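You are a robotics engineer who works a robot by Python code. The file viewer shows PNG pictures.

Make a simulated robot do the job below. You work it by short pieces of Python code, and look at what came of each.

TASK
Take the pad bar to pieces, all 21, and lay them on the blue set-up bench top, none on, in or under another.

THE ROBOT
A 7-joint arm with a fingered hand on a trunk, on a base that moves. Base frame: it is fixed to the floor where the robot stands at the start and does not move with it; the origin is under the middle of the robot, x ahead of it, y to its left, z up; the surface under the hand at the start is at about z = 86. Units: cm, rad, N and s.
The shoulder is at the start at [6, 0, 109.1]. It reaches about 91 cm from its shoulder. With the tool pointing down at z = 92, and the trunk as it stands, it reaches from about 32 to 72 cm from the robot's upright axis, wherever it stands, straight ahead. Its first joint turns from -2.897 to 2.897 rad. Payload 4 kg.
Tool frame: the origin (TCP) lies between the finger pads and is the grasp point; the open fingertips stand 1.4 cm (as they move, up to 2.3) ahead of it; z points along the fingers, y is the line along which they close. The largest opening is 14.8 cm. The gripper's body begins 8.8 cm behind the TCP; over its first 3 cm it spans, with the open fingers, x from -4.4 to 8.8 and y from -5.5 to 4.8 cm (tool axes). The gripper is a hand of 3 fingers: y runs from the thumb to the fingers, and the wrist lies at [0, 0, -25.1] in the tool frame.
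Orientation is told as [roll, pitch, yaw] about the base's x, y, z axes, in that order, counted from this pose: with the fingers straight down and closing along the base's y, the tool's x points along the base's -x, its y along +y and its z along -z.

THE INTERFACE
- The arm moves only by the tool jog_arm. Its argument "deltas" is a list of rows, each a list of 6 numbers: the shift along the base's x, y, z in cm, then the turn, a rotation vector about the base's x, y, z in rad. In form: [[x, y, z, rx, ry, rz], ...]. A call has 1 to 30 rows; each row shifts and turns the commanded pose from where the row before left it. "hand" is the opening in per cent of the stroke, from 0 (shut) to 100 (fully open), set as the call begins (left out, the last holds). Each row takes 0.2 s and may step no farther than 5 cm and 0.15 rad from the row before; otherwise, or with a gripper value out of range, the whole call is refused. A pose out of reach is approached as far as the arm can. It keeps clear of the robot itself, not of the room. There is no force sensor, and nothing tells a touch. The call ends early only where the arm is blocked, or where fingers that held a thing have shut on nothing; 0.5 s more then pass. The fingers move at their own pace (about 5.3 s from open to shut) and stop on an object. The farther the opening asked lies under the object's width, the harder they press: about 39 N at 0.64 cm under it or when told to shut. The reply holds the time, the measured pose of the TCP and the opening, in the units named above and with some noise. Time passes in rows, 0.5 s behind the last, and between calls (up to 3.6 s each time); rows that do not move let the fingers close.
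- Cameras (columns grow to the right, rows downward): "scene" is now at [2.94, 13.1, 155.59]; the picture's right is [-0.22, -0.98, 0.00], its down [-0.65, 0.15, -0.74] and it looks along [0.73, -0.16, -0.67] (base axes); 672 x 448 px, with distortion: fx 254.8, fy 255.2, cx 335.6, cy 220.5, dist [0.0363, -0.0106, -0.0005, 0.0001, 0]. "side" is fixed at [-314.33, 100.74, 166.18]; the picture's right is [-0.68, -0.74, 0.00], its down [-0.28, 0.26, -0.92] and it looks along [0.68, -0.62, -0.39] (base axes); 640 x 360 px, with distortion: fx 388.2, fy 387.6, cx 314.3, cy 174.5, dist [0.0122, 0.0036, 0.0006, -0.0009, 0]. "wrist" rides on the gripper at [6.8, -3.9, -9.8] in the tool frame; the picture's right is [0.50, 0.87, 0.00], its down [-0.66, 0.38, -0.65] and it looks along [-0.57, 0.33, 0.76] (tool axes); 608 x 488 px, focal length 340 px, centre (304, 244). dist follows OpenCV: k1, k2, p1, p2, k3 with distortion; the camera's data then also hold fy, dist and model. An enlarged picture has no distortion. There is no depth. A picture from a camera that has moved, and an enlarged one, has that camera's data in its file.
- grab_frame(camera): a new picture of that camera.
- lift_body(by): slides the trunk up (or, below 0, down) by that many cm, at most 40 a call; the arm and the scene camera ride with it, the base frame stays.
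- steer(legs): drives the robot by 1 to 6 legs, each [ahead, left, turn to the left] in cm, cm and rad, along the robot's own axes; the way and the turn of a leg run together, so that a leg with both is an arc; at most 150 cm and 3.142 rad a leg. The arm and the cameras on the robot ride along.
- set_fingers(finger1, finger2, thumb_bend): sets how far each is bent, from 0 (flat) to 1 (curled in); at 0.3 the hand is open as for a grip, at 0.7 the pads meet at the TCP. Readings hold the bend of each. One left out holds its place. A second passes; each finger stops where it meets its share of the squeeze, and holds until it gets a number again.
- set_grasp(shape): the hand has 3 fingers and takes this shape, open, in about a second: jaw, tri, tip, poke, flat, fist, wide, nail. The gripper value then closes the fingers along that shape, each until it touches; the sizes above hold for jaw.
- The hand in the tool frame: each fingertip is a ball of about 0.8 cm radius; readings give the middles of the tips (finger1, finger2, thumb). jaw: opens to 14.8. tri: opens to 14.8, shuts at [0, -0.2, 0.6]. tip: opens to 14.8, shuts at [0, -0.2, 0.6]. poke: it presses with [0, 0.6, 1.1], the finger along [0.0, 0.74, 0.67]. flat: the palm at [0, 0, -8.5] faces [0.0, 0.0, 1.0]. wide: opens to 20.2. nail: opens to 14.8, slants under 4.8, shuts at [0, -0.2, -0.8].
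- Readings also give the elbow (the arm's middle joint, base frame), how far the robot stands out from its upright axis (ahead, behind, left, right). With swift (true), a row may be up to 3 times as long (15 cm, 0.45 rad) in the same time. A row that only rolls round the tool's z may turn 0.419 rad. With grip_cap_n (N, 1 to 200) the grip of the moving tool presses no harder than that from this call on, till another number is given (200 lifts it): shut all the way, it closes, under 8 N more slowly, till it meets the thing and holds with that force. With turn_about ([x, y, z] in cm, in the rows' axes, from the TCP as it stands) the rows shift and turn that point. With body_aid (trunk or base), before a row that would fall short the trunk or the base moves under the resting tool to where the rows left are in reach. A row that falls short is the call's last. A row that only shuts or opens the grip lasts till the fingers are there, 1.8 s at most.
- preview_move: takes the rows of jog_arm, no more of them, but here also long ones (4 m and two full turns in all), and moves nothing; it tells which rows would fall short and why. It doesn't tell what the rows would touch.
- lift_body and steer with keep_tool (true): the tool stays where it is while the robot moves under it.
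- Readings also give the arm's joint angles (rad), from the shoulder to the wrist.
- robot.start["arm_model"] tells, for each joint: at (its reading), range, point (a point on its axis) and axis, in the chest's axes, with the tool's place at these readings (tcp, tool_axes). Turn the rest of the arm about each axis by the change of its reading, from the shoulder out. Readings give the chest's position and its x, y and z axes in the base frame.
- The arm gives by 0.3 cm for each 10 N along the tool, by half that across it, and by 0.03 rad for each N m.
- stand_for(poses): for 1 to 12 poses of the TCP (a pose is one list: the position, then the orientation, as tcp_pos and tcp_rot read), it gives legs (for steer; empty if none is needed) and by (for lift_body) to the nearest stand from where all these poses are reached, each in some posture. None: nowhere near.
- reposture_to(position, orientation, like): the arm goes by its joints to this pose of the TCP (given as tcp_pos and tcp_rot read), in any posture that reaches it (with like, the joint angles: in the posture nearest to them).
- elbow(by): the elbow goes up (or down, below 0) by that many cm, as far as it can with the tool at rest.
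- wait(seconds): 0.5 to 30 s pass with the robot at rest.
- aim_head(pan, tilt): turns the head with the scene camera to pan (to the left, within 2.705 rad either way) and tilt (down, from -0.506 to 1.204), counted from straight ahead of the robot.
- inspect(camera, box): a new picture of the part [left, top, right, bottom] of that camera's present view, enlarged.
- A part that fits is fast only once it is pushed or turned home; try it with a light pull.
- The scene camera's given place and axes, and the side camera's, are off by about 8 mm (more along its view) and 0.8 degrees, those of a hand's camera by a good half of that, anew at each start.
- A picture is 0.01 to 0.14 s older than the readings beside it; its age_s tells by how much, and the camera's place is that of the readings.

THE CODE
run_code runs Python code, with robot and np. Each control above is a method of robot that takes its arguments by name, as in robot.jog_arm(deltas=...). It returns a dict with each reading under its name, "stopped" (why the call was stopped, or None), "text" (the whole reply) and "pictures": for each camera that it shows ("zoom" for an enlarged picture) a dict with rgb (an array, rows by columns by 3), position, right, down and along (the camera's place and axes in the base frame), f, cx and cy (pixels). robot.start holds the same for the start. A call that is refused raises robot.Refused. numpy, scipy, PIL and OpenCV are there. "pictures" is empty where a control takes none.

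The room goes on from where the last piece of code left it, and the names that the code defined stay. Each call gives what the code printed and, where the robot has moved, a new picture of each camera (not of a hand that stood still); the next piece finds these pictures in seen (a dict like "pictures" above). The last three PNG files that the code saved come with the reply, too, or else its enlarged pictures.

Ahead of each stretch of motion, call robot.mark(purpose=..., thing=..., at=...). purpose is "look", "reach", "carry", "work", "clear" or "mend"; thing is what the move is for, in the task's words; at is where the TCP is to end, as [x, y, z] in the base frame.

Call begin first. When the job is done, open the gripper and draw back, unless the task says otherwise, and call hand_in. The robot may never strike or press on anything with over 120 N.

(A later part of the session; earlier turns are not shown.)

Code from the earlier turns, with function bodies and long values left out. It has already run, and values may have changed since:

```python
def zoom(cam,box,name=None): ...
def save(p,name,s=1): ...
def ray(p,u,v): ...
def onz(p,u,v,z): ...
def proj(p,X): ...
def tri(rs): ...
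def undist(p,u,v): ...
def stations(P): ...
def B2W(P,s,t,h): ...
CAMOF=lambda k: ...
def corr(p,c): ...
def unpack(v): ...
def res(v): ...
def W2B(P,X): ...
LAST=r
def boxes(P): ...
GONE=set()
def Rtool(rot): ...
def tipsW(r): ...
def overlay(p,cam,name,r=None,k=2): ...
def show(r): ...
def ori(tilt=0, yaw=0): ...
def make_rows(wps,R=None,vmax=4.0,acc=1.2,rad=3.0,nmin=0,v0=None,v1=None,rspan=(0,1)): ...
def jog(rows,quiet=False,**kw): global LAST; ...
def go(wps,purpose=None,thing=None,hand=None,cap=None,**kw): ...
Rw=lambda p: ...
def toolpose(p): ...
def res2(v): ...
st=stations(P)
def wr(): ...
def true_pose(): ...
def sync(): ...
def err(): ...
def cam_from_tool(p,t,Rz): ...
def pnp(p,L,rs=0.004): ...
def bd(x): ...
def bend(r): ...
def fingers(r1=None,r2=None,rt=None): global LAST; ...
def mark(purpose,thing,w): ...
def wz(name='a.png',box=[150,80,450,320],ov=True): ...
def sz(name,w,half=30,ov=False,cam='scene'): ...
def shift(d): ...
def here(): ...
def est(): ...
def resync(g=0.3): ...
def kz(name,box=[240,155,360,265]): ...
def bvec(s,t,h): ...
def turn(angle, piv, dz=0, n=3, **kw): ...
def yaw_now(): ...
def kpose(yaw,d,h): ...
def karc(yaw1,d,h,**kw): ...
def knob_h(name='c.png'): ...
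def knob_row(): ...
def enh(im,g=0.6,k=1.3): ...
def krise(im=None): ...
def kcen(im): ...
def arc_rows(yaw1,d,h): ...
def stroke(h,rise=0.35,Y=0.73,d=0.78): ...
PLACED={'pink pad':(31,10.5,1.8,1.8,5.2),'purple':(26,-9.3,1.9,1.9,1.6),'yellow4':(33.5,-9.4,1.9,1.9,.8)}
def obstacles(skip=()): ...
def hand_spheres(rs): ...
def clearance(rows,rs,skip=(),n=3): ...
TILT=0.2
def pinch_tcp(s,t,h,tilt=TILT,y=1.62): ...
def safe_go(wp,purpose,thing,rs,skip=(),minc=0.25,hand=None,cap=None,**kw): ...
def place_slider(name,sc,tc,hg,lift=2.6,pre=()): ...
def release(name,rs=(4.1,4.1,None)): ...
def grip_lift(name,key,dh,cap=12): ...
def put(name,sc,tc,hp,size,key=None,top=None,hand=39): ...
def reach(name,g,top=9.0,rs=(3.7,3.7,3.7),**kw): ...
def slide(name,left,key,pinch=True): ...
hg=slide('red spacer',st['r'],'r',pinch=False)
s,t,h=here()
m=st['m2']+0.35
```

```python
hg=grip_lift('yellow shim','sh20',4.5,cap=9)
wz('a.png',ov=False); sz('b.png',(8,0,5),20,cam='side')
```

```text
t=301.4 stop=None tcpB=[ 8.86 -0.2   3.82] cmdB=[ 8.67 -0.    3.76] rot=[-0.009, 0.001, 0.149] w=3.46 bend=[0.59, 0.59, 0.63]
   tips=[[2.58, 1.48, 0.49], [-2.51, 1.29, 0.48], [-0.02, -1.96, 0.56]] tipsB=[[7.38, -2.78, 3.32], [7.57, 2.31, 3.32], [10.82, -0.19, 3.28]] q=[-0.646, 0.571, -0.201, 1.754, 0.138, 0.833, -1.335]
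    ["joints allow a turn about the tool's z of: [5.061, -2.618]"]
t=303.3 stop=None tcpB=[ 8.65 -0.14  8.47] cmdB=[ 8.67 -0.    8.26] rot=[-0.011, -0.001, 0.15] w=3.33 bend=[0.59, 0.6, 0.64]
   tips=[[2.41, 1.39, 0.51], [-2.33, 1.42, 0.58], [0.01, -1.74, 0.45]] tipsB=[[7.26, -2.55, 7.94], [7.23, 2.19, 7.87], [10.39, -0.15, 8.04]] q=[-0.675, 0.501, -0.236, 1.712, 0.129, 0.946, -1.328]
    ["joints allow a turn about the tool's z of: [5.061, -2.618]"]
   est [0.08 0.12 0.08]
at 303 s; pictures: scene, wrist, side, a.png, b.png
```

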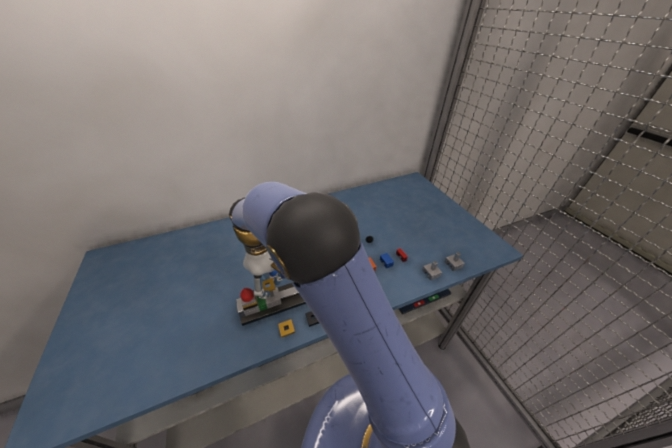

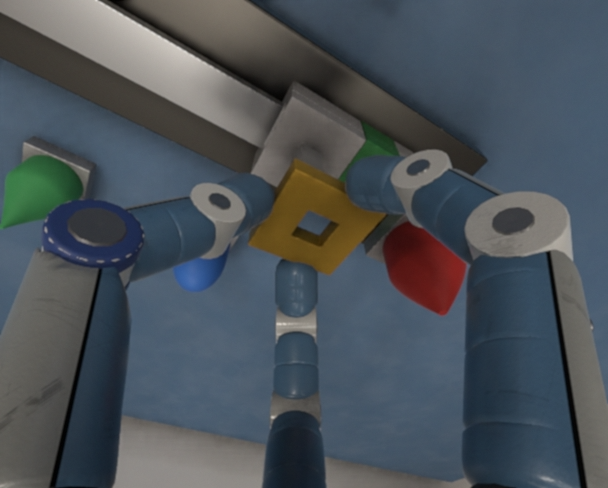

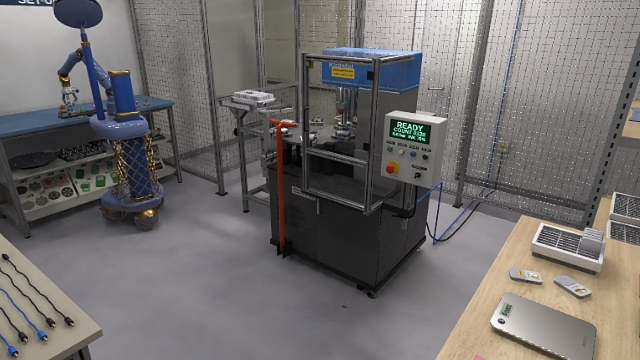

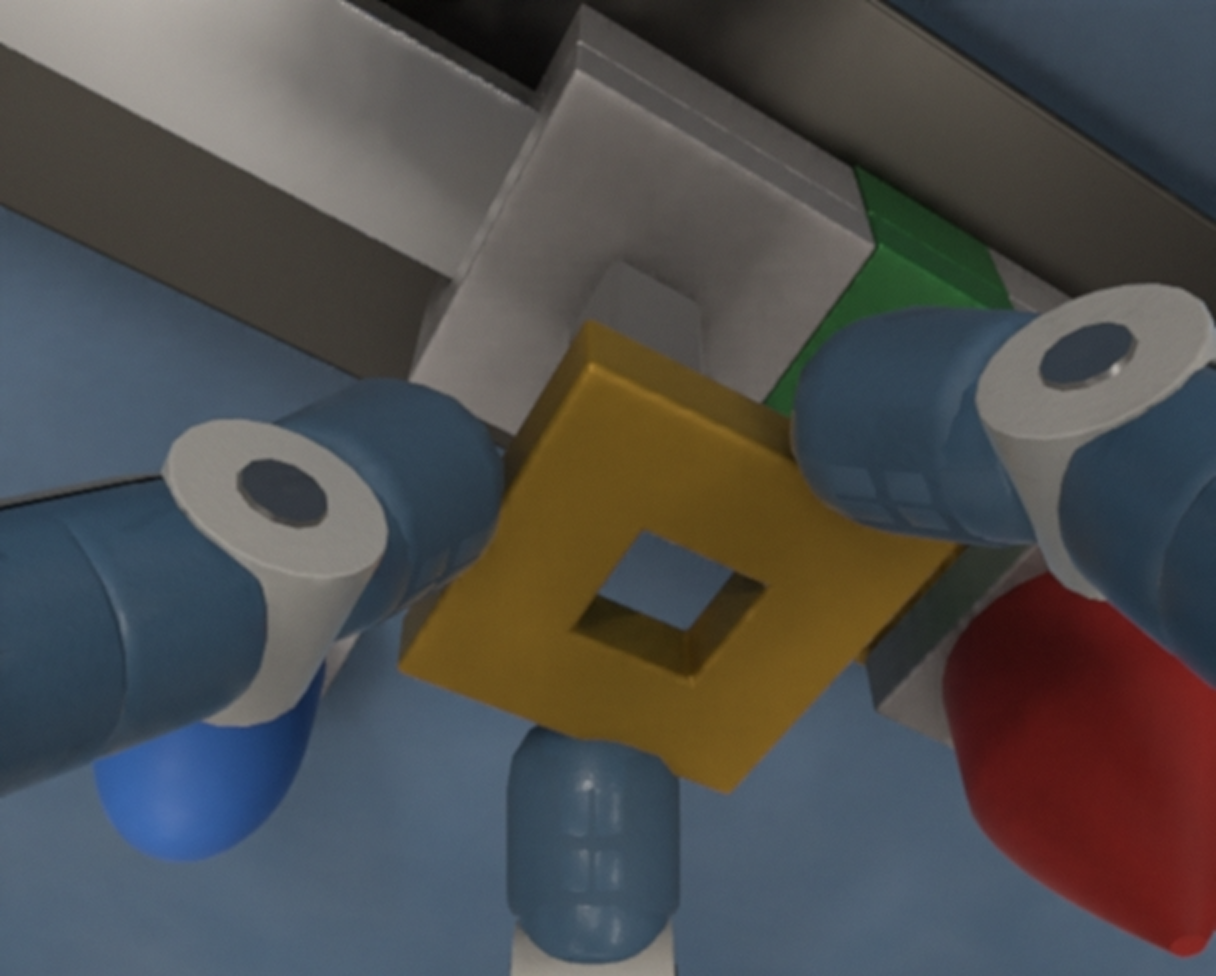

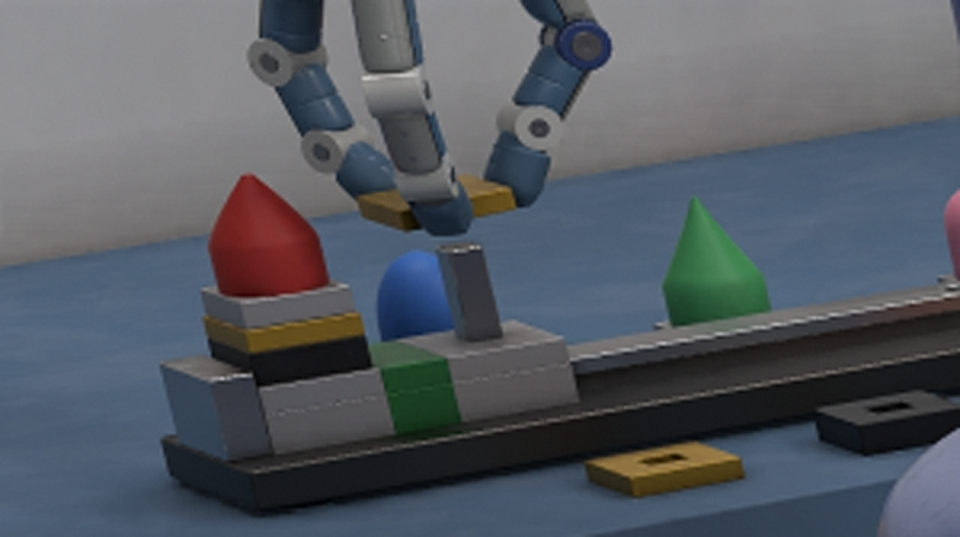

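```python
def put(name,sc,tc,hp,size,key=None,top=None,hand=39,via=()):
    s,t,h=here(); top=top or h+0.3
    safe_go(list(via)+[(sc+0.4,tc,top),(sc+0.4,tc,hp)],'carry',name,(3,3,2.2),rad=4,vmax=3.5,acc=0.9,v1=0.35); resync(); wz('a.png',ov=False)
    mark('clear',name,(sc+0.4,tc,6)); jog(np.zeros((1,6)),hand=hand); PLACED[key or name]=(sc,tc,*size); wz('b.png',ov=False)
put('yellow shim',2.7,-9.5,0.0,(1.9,1.9,0.8),key='yellow2b',top=6,via=[(8,-6.5,9.0)])
s,t,h=here(); g=pinch_tcp(st['m2'],0,1.85)
safe_go([(s,t,5),(g[0]+0.5,-7,8.8),(g[0]+0.3,0,8.8),g],'reach','carrier',(4.05,4.05,4.05),hand=44,cap=14,R=ori(TILT),rspan=(0.3,0.85),rad=3.5,vmax=4,acc=1.0,v1=0.5,minc=0.15); resync(); wz('c.png')
```

```text
carry yellow shim 12 [(0.46, 'padtop1'), (0.97, 'pad1'), (1.03, 'plate')] every row is in reach
t=306.2 stop=None tcpB=[ 3.3  -9.65 -0.06] cmdB=[ 3.1 -9.5  0. ] rot=[-0.009, -0.001, 0.149] w=3.4 bend=[0.59, 0.6, 0.64]
   tips=[[2.41, 1.39, 0.51], [-2.31, 1.36, 0.53], [0.01, -1.74, 0.45]] tipsB=[[1.92, -12.06, -0.59], [1.95, -7.34, -0.6], [5.05, -9.66, -0.5]] q=[-0.855, 0.513, -0.185, 2.021, 0.143, 0.623, -1.141]
    ["joints allow a turn about the tool's z of: [4.887, -2.967]"]
   est [ 3.23 -9.47 -0.09] off by [ 0.13  0.03 -0.09]
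t=307.7 stop=None tcpB=[ 3.3  -9.67 -0.02] cmdB=[ 3.14 -9.49 -0.03] rot=[-0.009, 0.001, 0.15] w=6.54 bend=[0.49, 0.52, 0.54]
   tips=[[4.06, 2.42, 0.62], [-3.61, 1.98, 0.62], [-0.02, -3.59, 0.58]] tipsB=[[0.89, -13.74, -0.66], [1.32, -6.06, -0.66], [6.89, -9.65, -0.57]] q=[-0.855, 0.511, -0.185, 2.021, 0.143, 0.625, -1.141]
    ["joints allow a turn about the tool's z of: [4.887, -2.967]"]
reach carrier 12 [(0.13, 'yellow2a'), (0.45, 'c2'), (0.54, 'plate')] every row is in reach
Traceback (most recent call last):
  File "code62", line 7, in <module>
    safe_go([(s,t,5),(g[0]+0.5,-7,8.8),(g[0]+0.3,0,8.8),g],'reach','carrier',(4.05,4.05,4.05),hand=44,cap=14,R=ori(TILT),rspan=(0.3,0.85),rad=3.5,vmax=4,acc=1.0,v1=0.5,minc=0.15); resync(); wz('c.png')
    ~~~~~~~^^^^^^^^^^^^^^^^^^^^^^^^^^^^^^^^^^^^^^^^^^^^^^^^^^^^^^^^^^^^^^^^^^^^^^^^^^^^^^^^^^^^^^^^^^^^^^^^^^^^^^^^^^^^^^^^^^^^^^^^^^^^^^^^^^^^^^^^^^^^^^^^^^^^^^^^^^^^^^^^^^^^^^^
  File "code43", line 5, in safe_go
    assert c[0][0]>minc and pv.startswith('every')
           ^^^^^^^^^^^^^^^^^^^^^^^^^^^^^^^^^^^^^^^
AssertionError
at 308 s; pictures: scene, wrist, side, a.png, b.png
```

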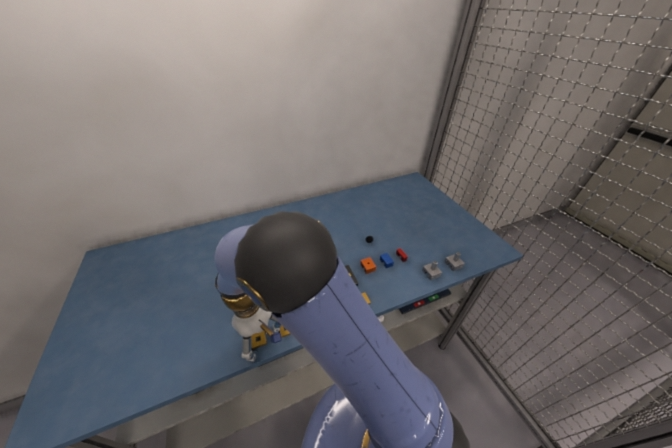

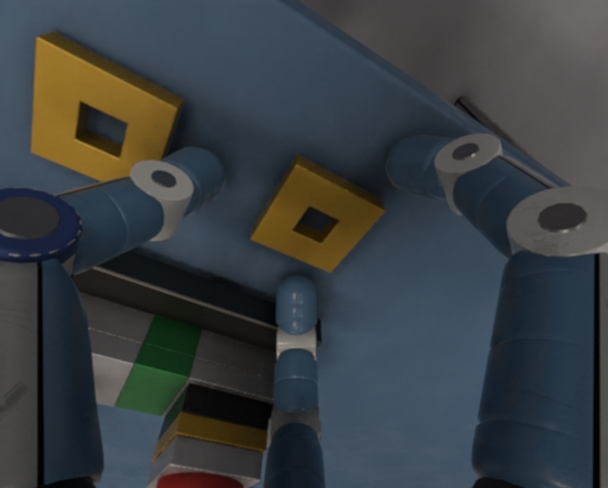

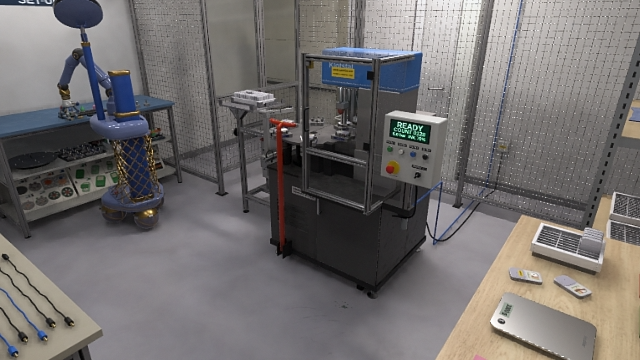

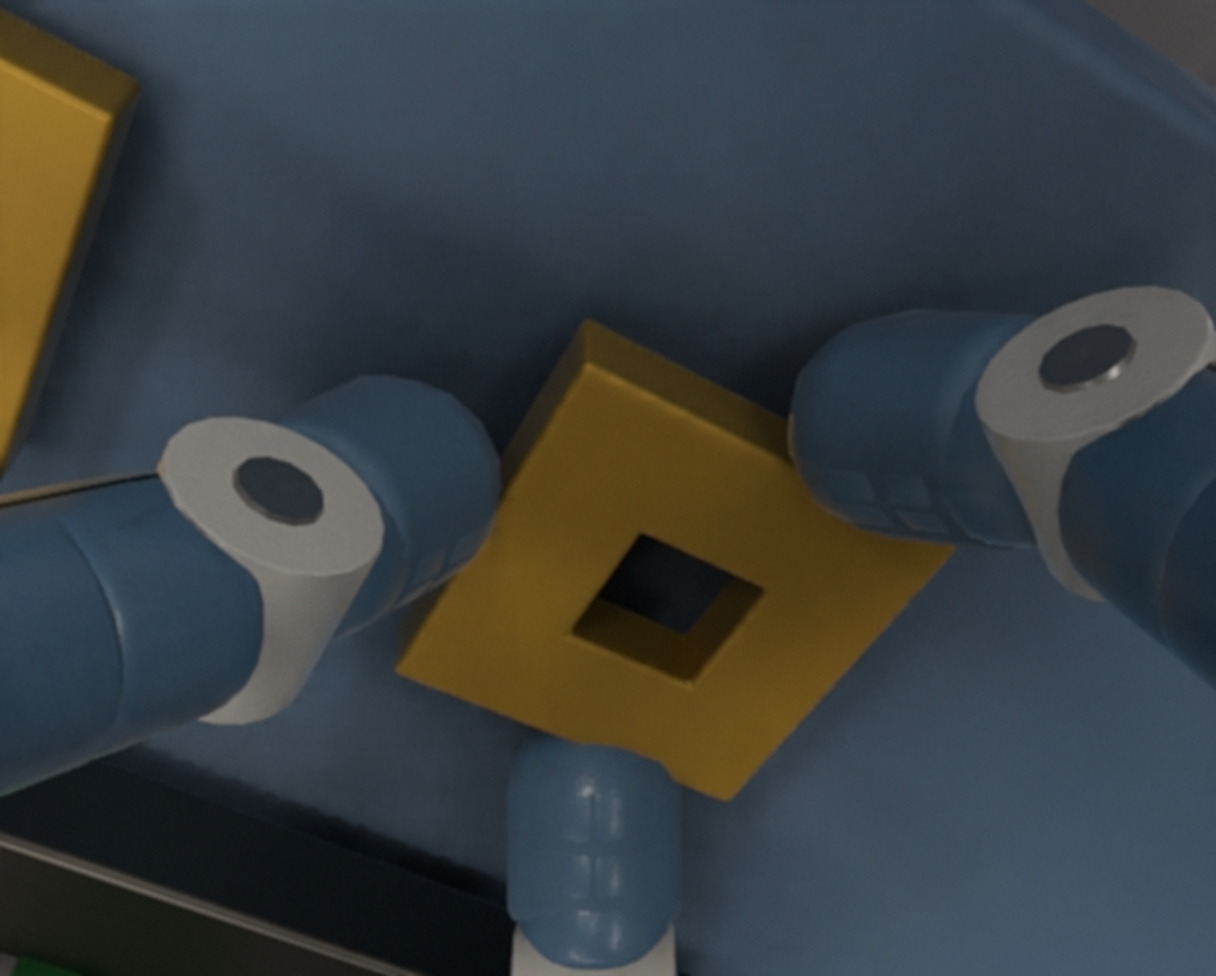

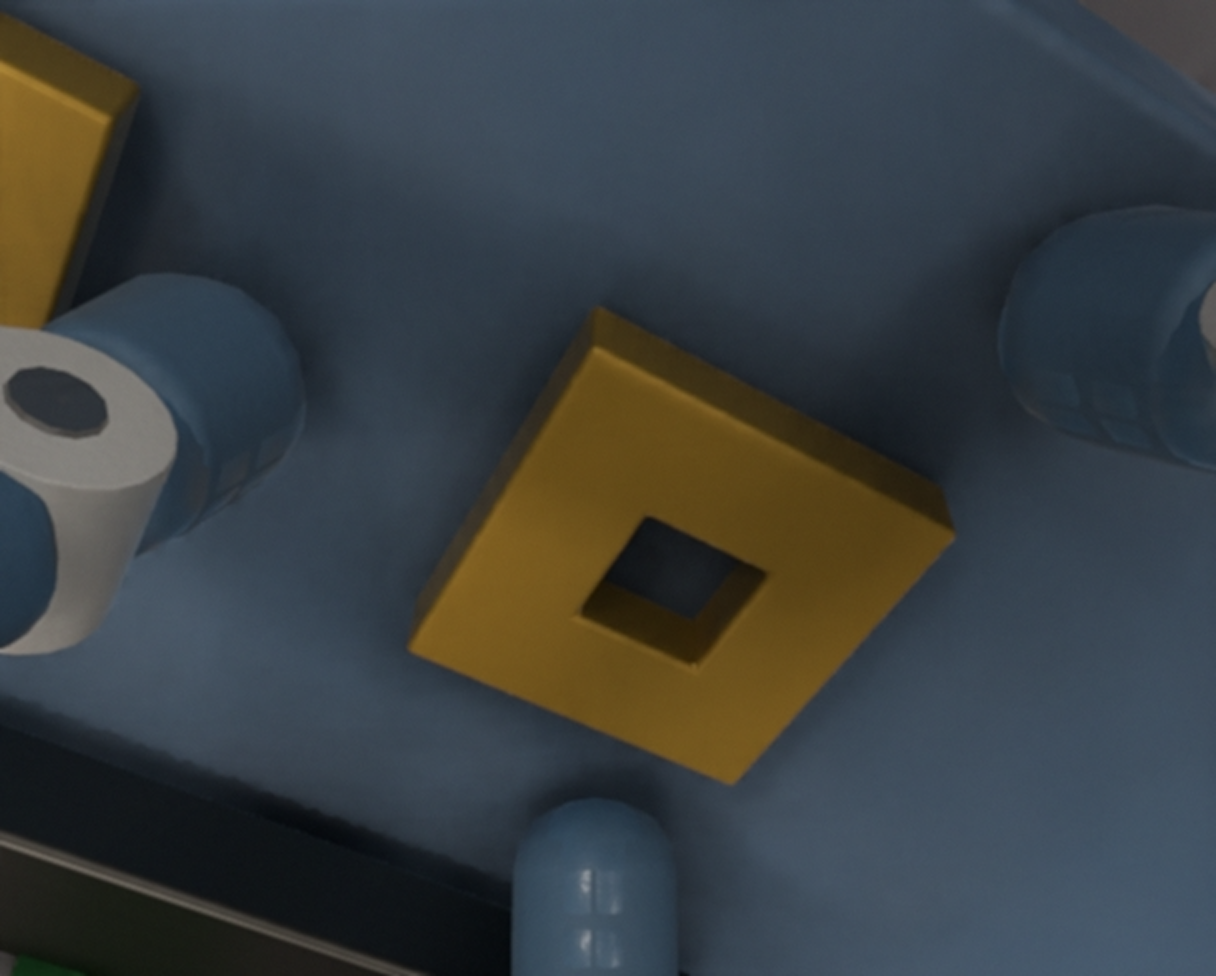

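```python
safe_go([(s-0.3,t,5),(g[0]+0.5,-7,8.8),(g[0]+0.3,0,8.8),g],'reach','carrier',(4.05,4.2,3.9),hand=44,cap=14,R=ori(TILT),rspan=(0.3,0.85),rad=3.5,vmax=4,acc=1.2,v1=0.5,minc=0.15); resync(); wz('c.png')
```

```text
reach carrier 12 [(0.25, 'yellow2a'), (0.45, 'c2'), (0.45, 'plate')] every row is in reach
t=310.9 stop=None tcpB=[ 9.81 -0.28  2.69] cmdB=[9.74 0.   2.81] rot=[-0.201, -0.006, 0.157] w=6.56 bend=[0.52, 0.52, 0.52]
   tips=[[3.46, 2.08, 0.55], [-3.61, 1.98, 0.62], [0.02, -4.0, 0.57]] tipsB=[[7.91, -3.75, 1.71], [7.96, 3.33, 1.71], [13.84, -0.27, 2.93]] q=[-0.785, 0.639, -0.291, 1.709, -0.023, 0.89, -1.166]
    ["joints allow a turn about the tool's z of: [5.061, -2.618]"]
   est [ 9.76 -0.07  2.72] off by [ 0.02 -0.07 -0.09]
at 311 s; pictures: scene, wrist, side, c.png
```

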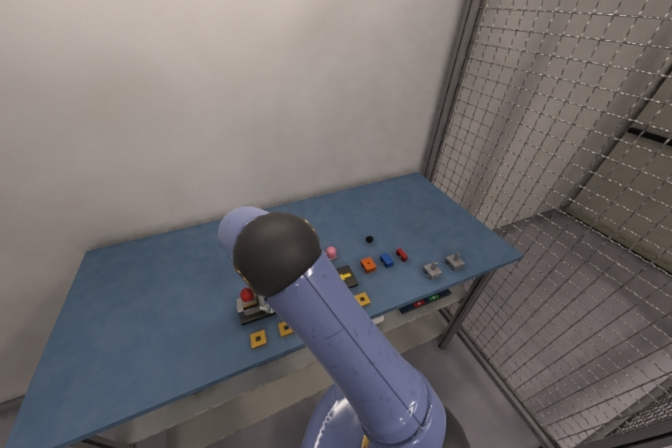

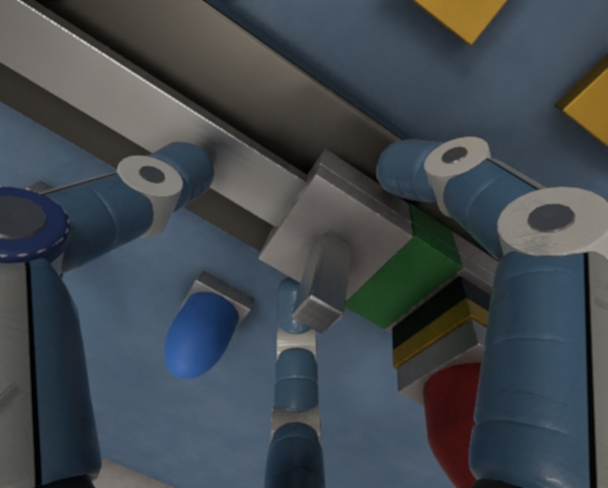

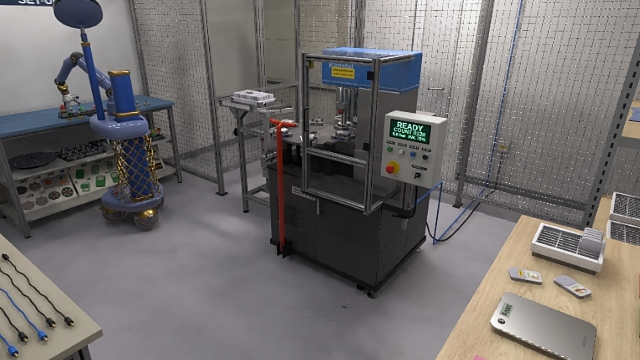

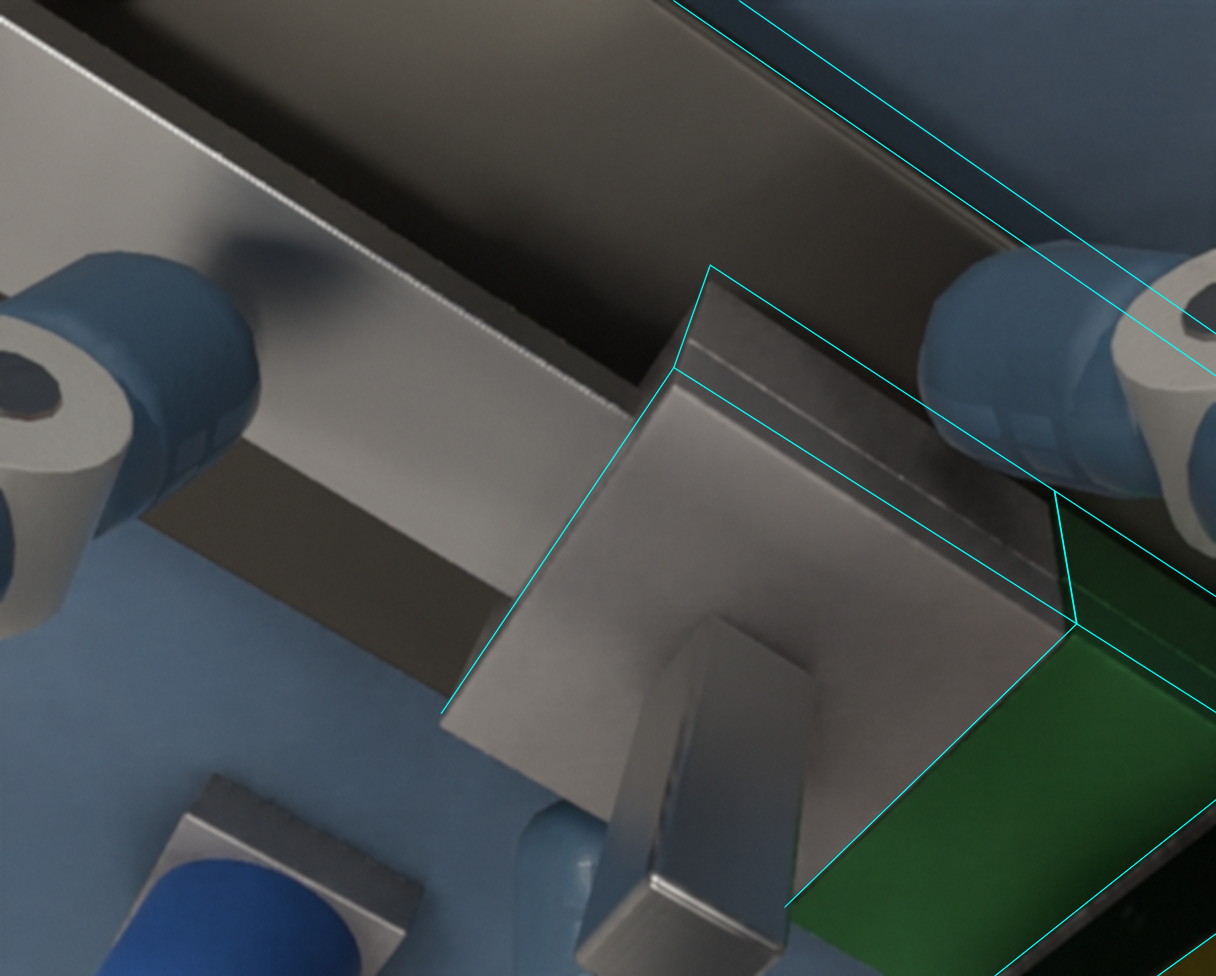

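```python
hg=slide('carrier',st['c2'],'c2'); wz('a.png')
assert max(LAST['bend'][:2])<0.596 and LAST['fingertips'][0][0]-LAST['fingertips'][1][0]>5.2 and abs(est()[0]-here()[0])<0.4
place_slider('carrier',49.9,-8,hg,lift=2.6)
release('carrier'); PLACED['carrier2']=(49.9,-8,2.05,2.2,2.4); PLACED['cpost2']=(49.9,-8,.6,.6,5.7); wz('b.png',ov=False)
s,t,h=here(); m=st['m1']+0.4
r=safe_go([(s,t,8.5),(m,0,13.7),(m,0,5.9)],'reach','red pad',(3.85,3.85,3.85),hand=41,R=ori(),rad=4,vmax=4.5,acc=1.0,v1=0.5,rspan=(0.2,0.7),minc=0.12); resync(); wz('c.png')
```

```text
t=312.1 stop=None tcpB=[ 9.81 -0.27  2.73] cmdB=[ 9.74 -0.02  2.78] rot=[-0.201, -0.006, 0.157] w=4.62 bend=[0.57, 0.57, 0.52]
   tips=[[2.82, 1.43, 0.78], [-2.84, 1.47, 0.74], [0.02, -4.0, 0.57]] tipsB=[[8.59, -3.09, 1.66], [8.5, 2.57, 1.73], [13.84, -0.26, 2.97]] q=[-0.785, 0.637, -0.291, 1.709, -0.023, 0.89, -1.168]
work carrier 16 [(0.68, 'padtop1'), (0.68, 'rail'), (0.98, 'plate')] every row is in reach
t=315.6 stop=None tcpB=[31.94  0.01  2.91] cmdB=[31.99 -0.    2.82] rot=[-0.201, -0.006, 0.157] w=4.73 bend=[0.57, 0.56, 0.52]
   tips=[[2.69, 1.6, 0.74], [-2.81, 1.62, 0.7], [0.02, -4.0, 0.57]] tipsB=[[30.54, -2.69, 1.85], [30.47, 2.81, 1.92], [35.97, 0.02, 3.15]] q=[-0.361, 0.55, -0.337, 1.876, -0.042, 0.721, -1.618]
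    ["joints allow a turn about the tool's z of: [5.585, -2.094]"]
   est [0.08 0.07 0.08]
carry carrier 15 [(0.87, 'carrier3'), (1.07, 'cpost3'), (1.12, 'plate')] every row is in reach
t=318.8 stop=None tcpB=[51.46 -8.29  1.33] cmdB=[51.36 -8.    1.3 ] rot=[-0.211, -0.002, 0.155] w=4.71 bend=[0.57, 0.56, 0.52]
   tips=[[2.69, 1.6, 0.74], [-2.81, 1.62, 0.7], [0.02, -4.0, 0.57]] tipsB=[[50.07, -10.98, 0.26], [50.01, -5.49, 0.31], [55.49, -8.29, 1.61]] q=[0.101, 0.532, -0.349, 1.976, -0.005, 0.55, -2.115]
    ["joints allow a turn about the tool's z of: [6.109, -1.745]"]
   est [51.42 -8.12  1.2 ] off by [ 0.06 -0.12 -0.1 ]
t=319.7 stop=None tcpB=[51.45 -8.28  1.36] cmdB=[51.38 -8.04  1.27] rot=[-0.211, -0.002, 0.155] w=5.57 bend=[0.52, 0.52, 0.52]
   tips=[[3.62, 2.05, 0.65], [-3.55, 2.08, 0.61], [0.02, -4.0, 0.57]] tipsB=[[49.6, -11.91, 0.29], [49.53, -4.74, 0.33], [55.48, -8.27, 1.64]] q=[0.101, 0.532, -0.349, 1.976, -0.005, 0.55, -2.115]
reach red pad 21 [(0.22, 'carrier2'), (0.67, 'pad1'), (0.82, 'sh11')] every row is in reach
t=324.2 stop=None tcpB=[ 2.41 -0.05  5.97] cmdB=[ 2.42 -0.    5.9 ] rot=[-0.006, -0.003, 0.151] w=6.09 bend=[0.54, 0.53, 0.54]
   tips=[[3.32, 1.9, 0.64], [-3.29, 1.88, 0.59], [0.01, -3.85, 0.61]] tipsB=[[0.52, -3.38, 5.31], [0.53, 3.23, 5.38], [6.26, -0.06, 5.38]] q=[-0.686, 0.592, -0.101, 1.628, 0.061, 0.923, -1.155]
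    ["joints allow a turn about the tool's z of: [4.887, -2.618]"]
   est [2.5  0.05 5.92] off by [0.08 0.05 0.02]
at 324 s; pictures: scene, wrist, side, a.png, b.png, c.png
```

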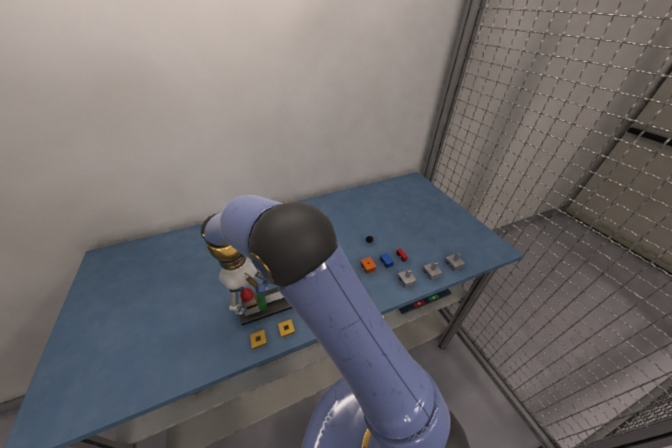

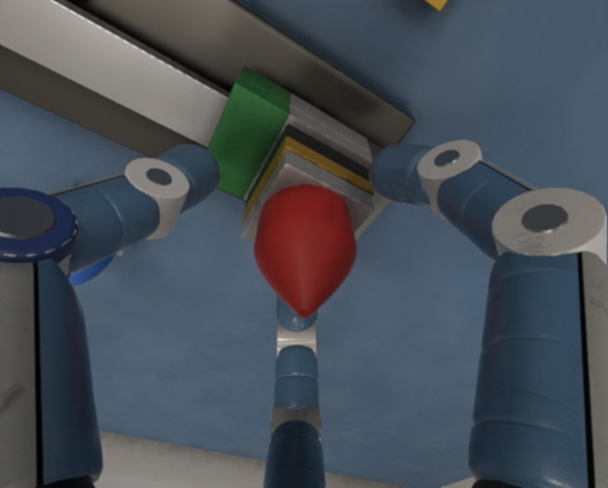

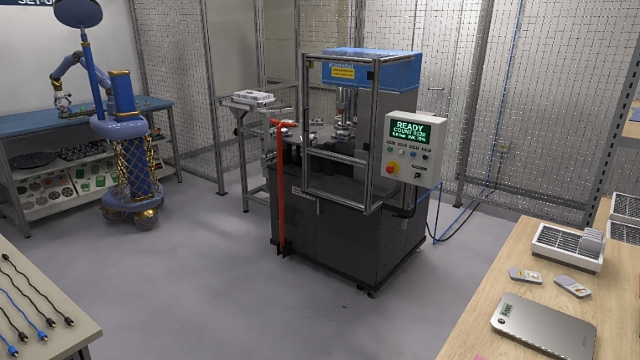

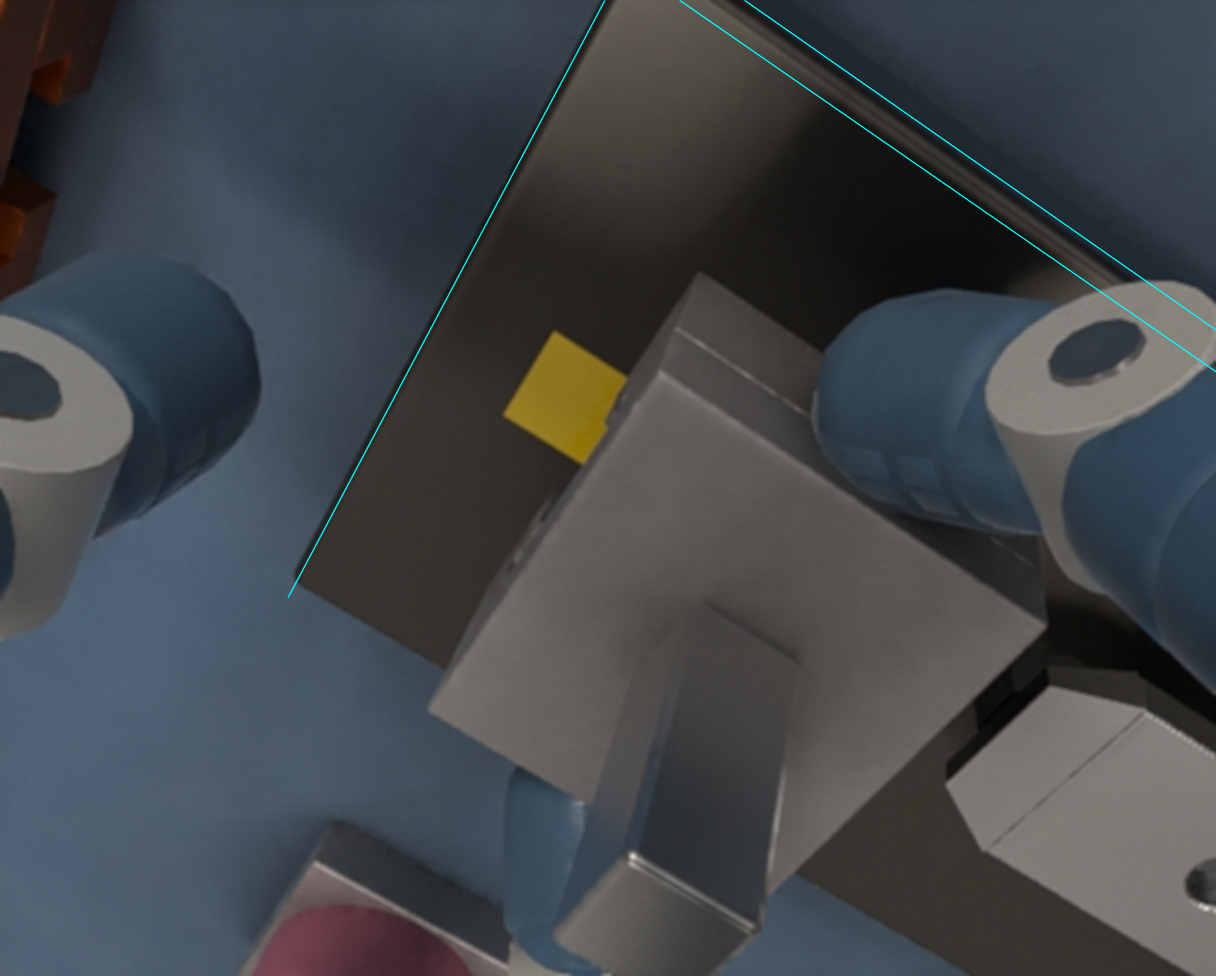

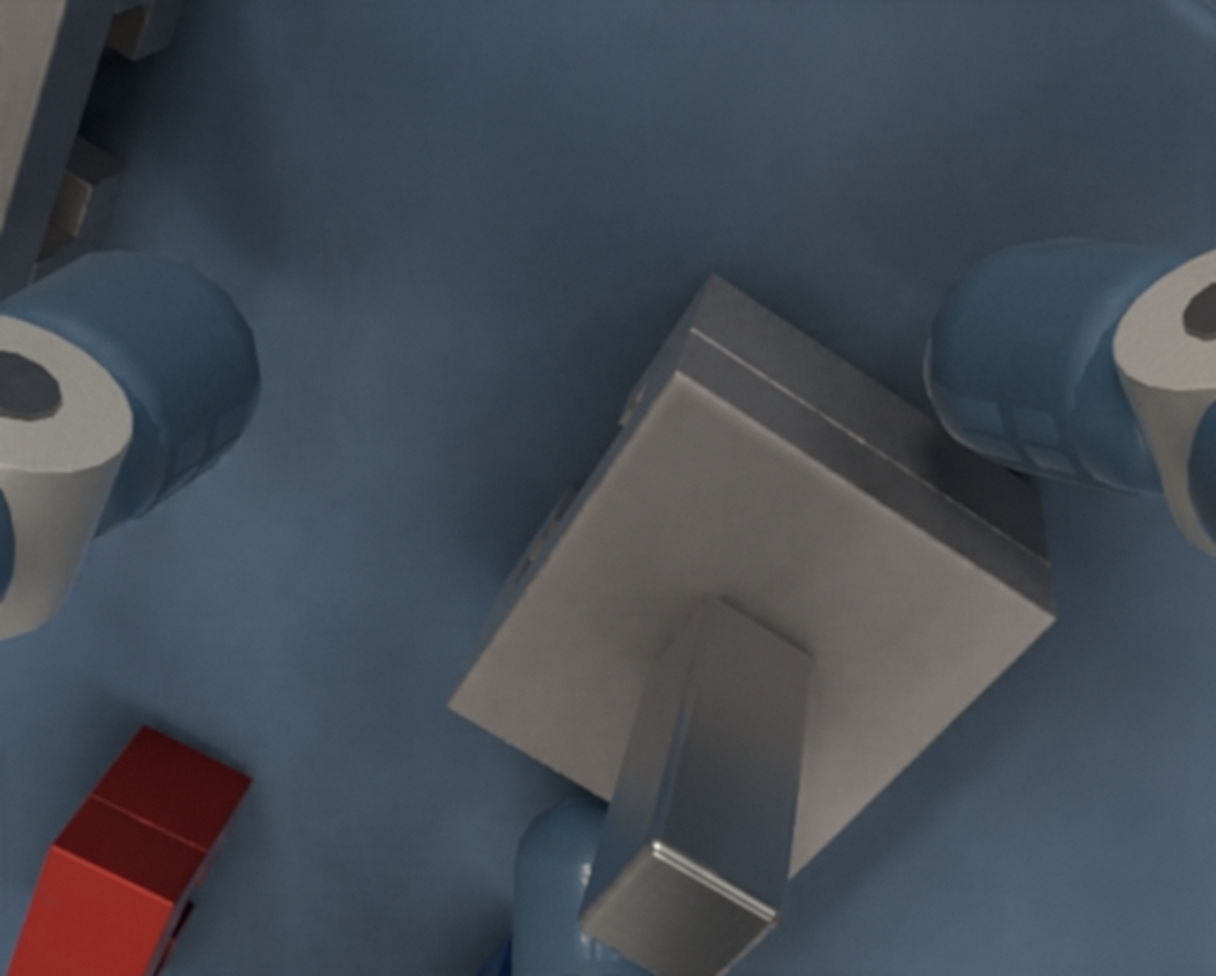

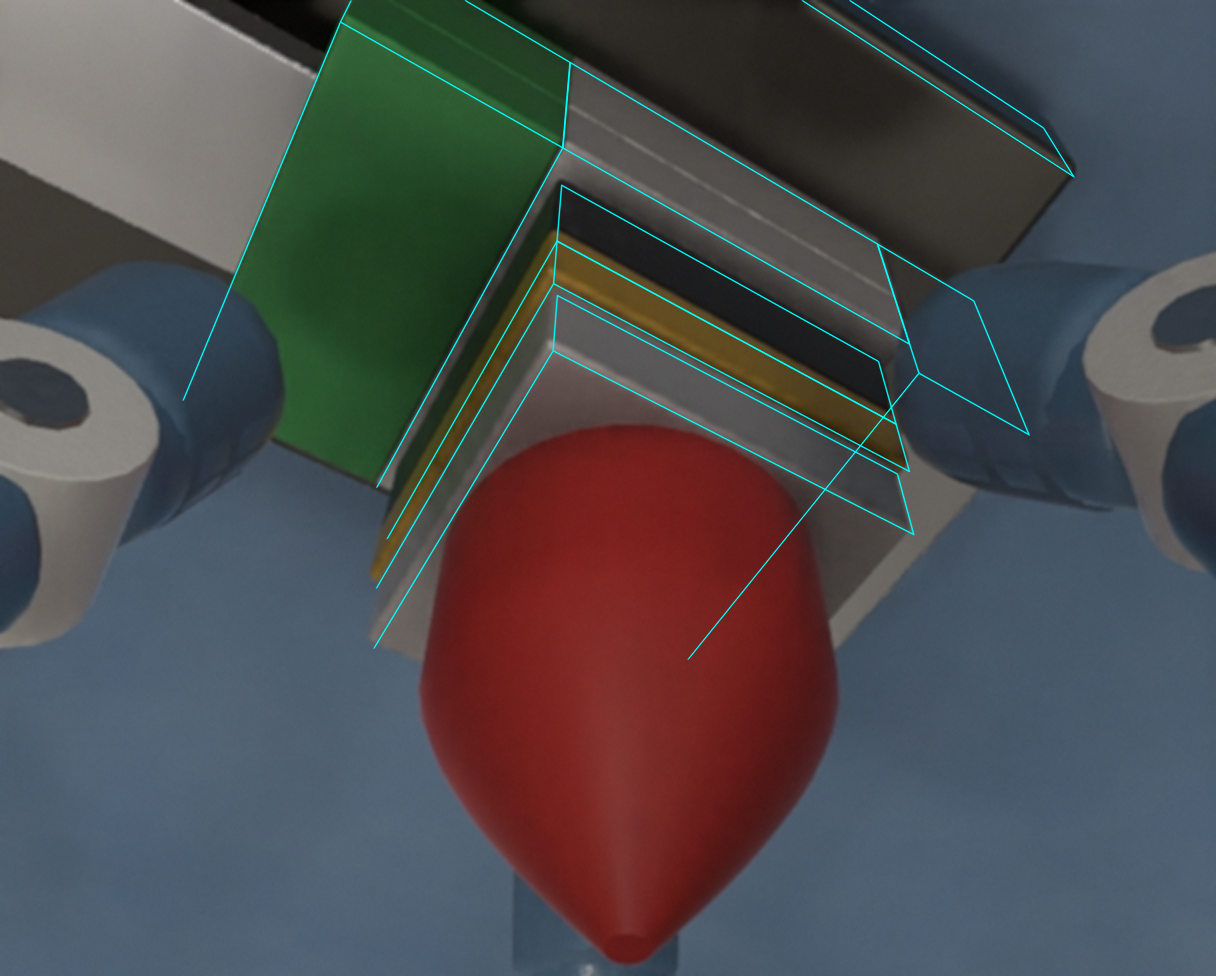

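```python
hg=grip_lift('red pad','pad1',2.5); assert max(LAST['bend'])<0.66
put('red pad',0.1,10.5,0.05,(1.8,1.8,5.4))
reach('yellow shim',(st['m1']+0.35,0,4.85),top=9.3,minc=0.15)
```

```text
t=326.1 stop=None tcpB=[ 2.41 -0.05  5.98] cmdB=[2.45 0.02 5.91] rot=[-0.006, -0.003, 0.151] w=3.48 bend=[0.59, 0.61, 0.62]
   tips=[[2.69, 1.43, 0.54], [-2.22, 1.15, 0.56], [0.0, -2.0, 0.52]] tipsB=[[0.99, -2.74, 5.42], [1.26, 2.17, 5.42], [4.41, -0.05, 5.47]] q=[-0.688, 0.59, -0.101, 1.628, 0.061, 0.923, -1.155]
    ["joints allow a turn about the tool's z of: [4.887, -2.618]"]
t=327.7 stop=None tcpB=[ 2.24 -0.23  8.53] cmdB=[2.45 0.02 8.41] rot=[-0.006, -0.003, 0.151] w=3.39 bend=[0.59, 0.61, 0.63]
   tips=[[2.59, 1.27, 0.5], [-2.16, 1.18, 0.52], [0.0, -2.0, 0.52]] tipsB=[[0.98, -2.82, 8.01], [1.06, 1.93, 8.01], [4.24, -0.23, 8.02]] q=[-0.688, 0.552, -0.099, 1.604, 0.054, 0.986, -1.148]
    ["joints allow a turn about the tool's z of: [4.887, -2.618]"]
   est [-0.04  0.02  0.2 ]
carry red pad 12 [(1.24, 'blue pad'), (1.45, 'post1'), (1.93, 'plate')] every row is in reach
t=330.4 stop=None tcpB=[ 0.61 10.51 -0.1 ] cmdB=[ 0.5  10.5   0.05] rot=[-0.006, -0.003, 0.151] w=3.54 bend=[0.59, 0.61, 0.62]
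   tips=[[2.46, 1.34, 0.47], [-2.14, 1.09, 0.51], [0.0, -2.0, 0.52]] tipsB=[[-0.72, 8.05, -0.59], [-0.48, 12.65, -0.61], [2.61, 10.52, -0.61]] q=[-0.616, 0.979, -0.106, 1.093, 0.093, 1.072, -1.21]
    ["joints allow a turn about the tool's z of: [4.538, -2.094]"]
   est [ 0.51 10.69 -0.09] off by [ 0.01  0.19 -0.14]
t=331.8 stop=None tcpB=[ 0.61 10.42  0.14] cmdB=[ 0.5  10.56  0.01] rot=[-0.006, -0.003, 0.151] w=5.65 bend=[0.54, 0.55, 0.55]
   tips=[[3.18, 1.89, 0.56], [-3.06, 1.83, 0.57], [-0.02, -3.61, 0.63]] tipsB=[[-1.27, 7.24, -0.44], [-1.22, 13.48, -0.43], [4.22, 10.45, -0.47]] q=[-0.616, 0.977, -0.106, 1.093, 0.093, 1.072, -1.21]
    ["joints allow a turn about the tool's z of: [4.538, -2.094]"]
reach yellow shim 12 [(0.46, 'sh11'), (0.47, 'red pad'), (0.6, 'sh10')] every row is in reach
t=334.5 stop=None tcpB=[ 2.23 -0.27  4.88] cmdB=[ 2.37 -0.    4.85] rot=[-0.006, -0.003, 0.151] w=5.65 bend=[0.55, 0.54, 0.55]
   tips=[[3.27, 1.86, 0.66], [-3.18, 1.88, 0.56], [-0.02, -3.61, 0.63]] tipsB=[[0.38, -3.54, 4.2], [0.34, 2.91, 4.32], [5.84, -0.24, 4.27]] q=[-0.703, 0.606, -0.119, 1.641, 0.077, 0.899, -1.162]
    ["joints allow a turn about the tool's z of: [4.887, -2.618]"]
   est [ 2.18 -0.06  4.84] off by [-0.19 -0.06 -0.01]
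at 335 s; pictures: scene, wrist, side, a.png, b.png, c.png
```

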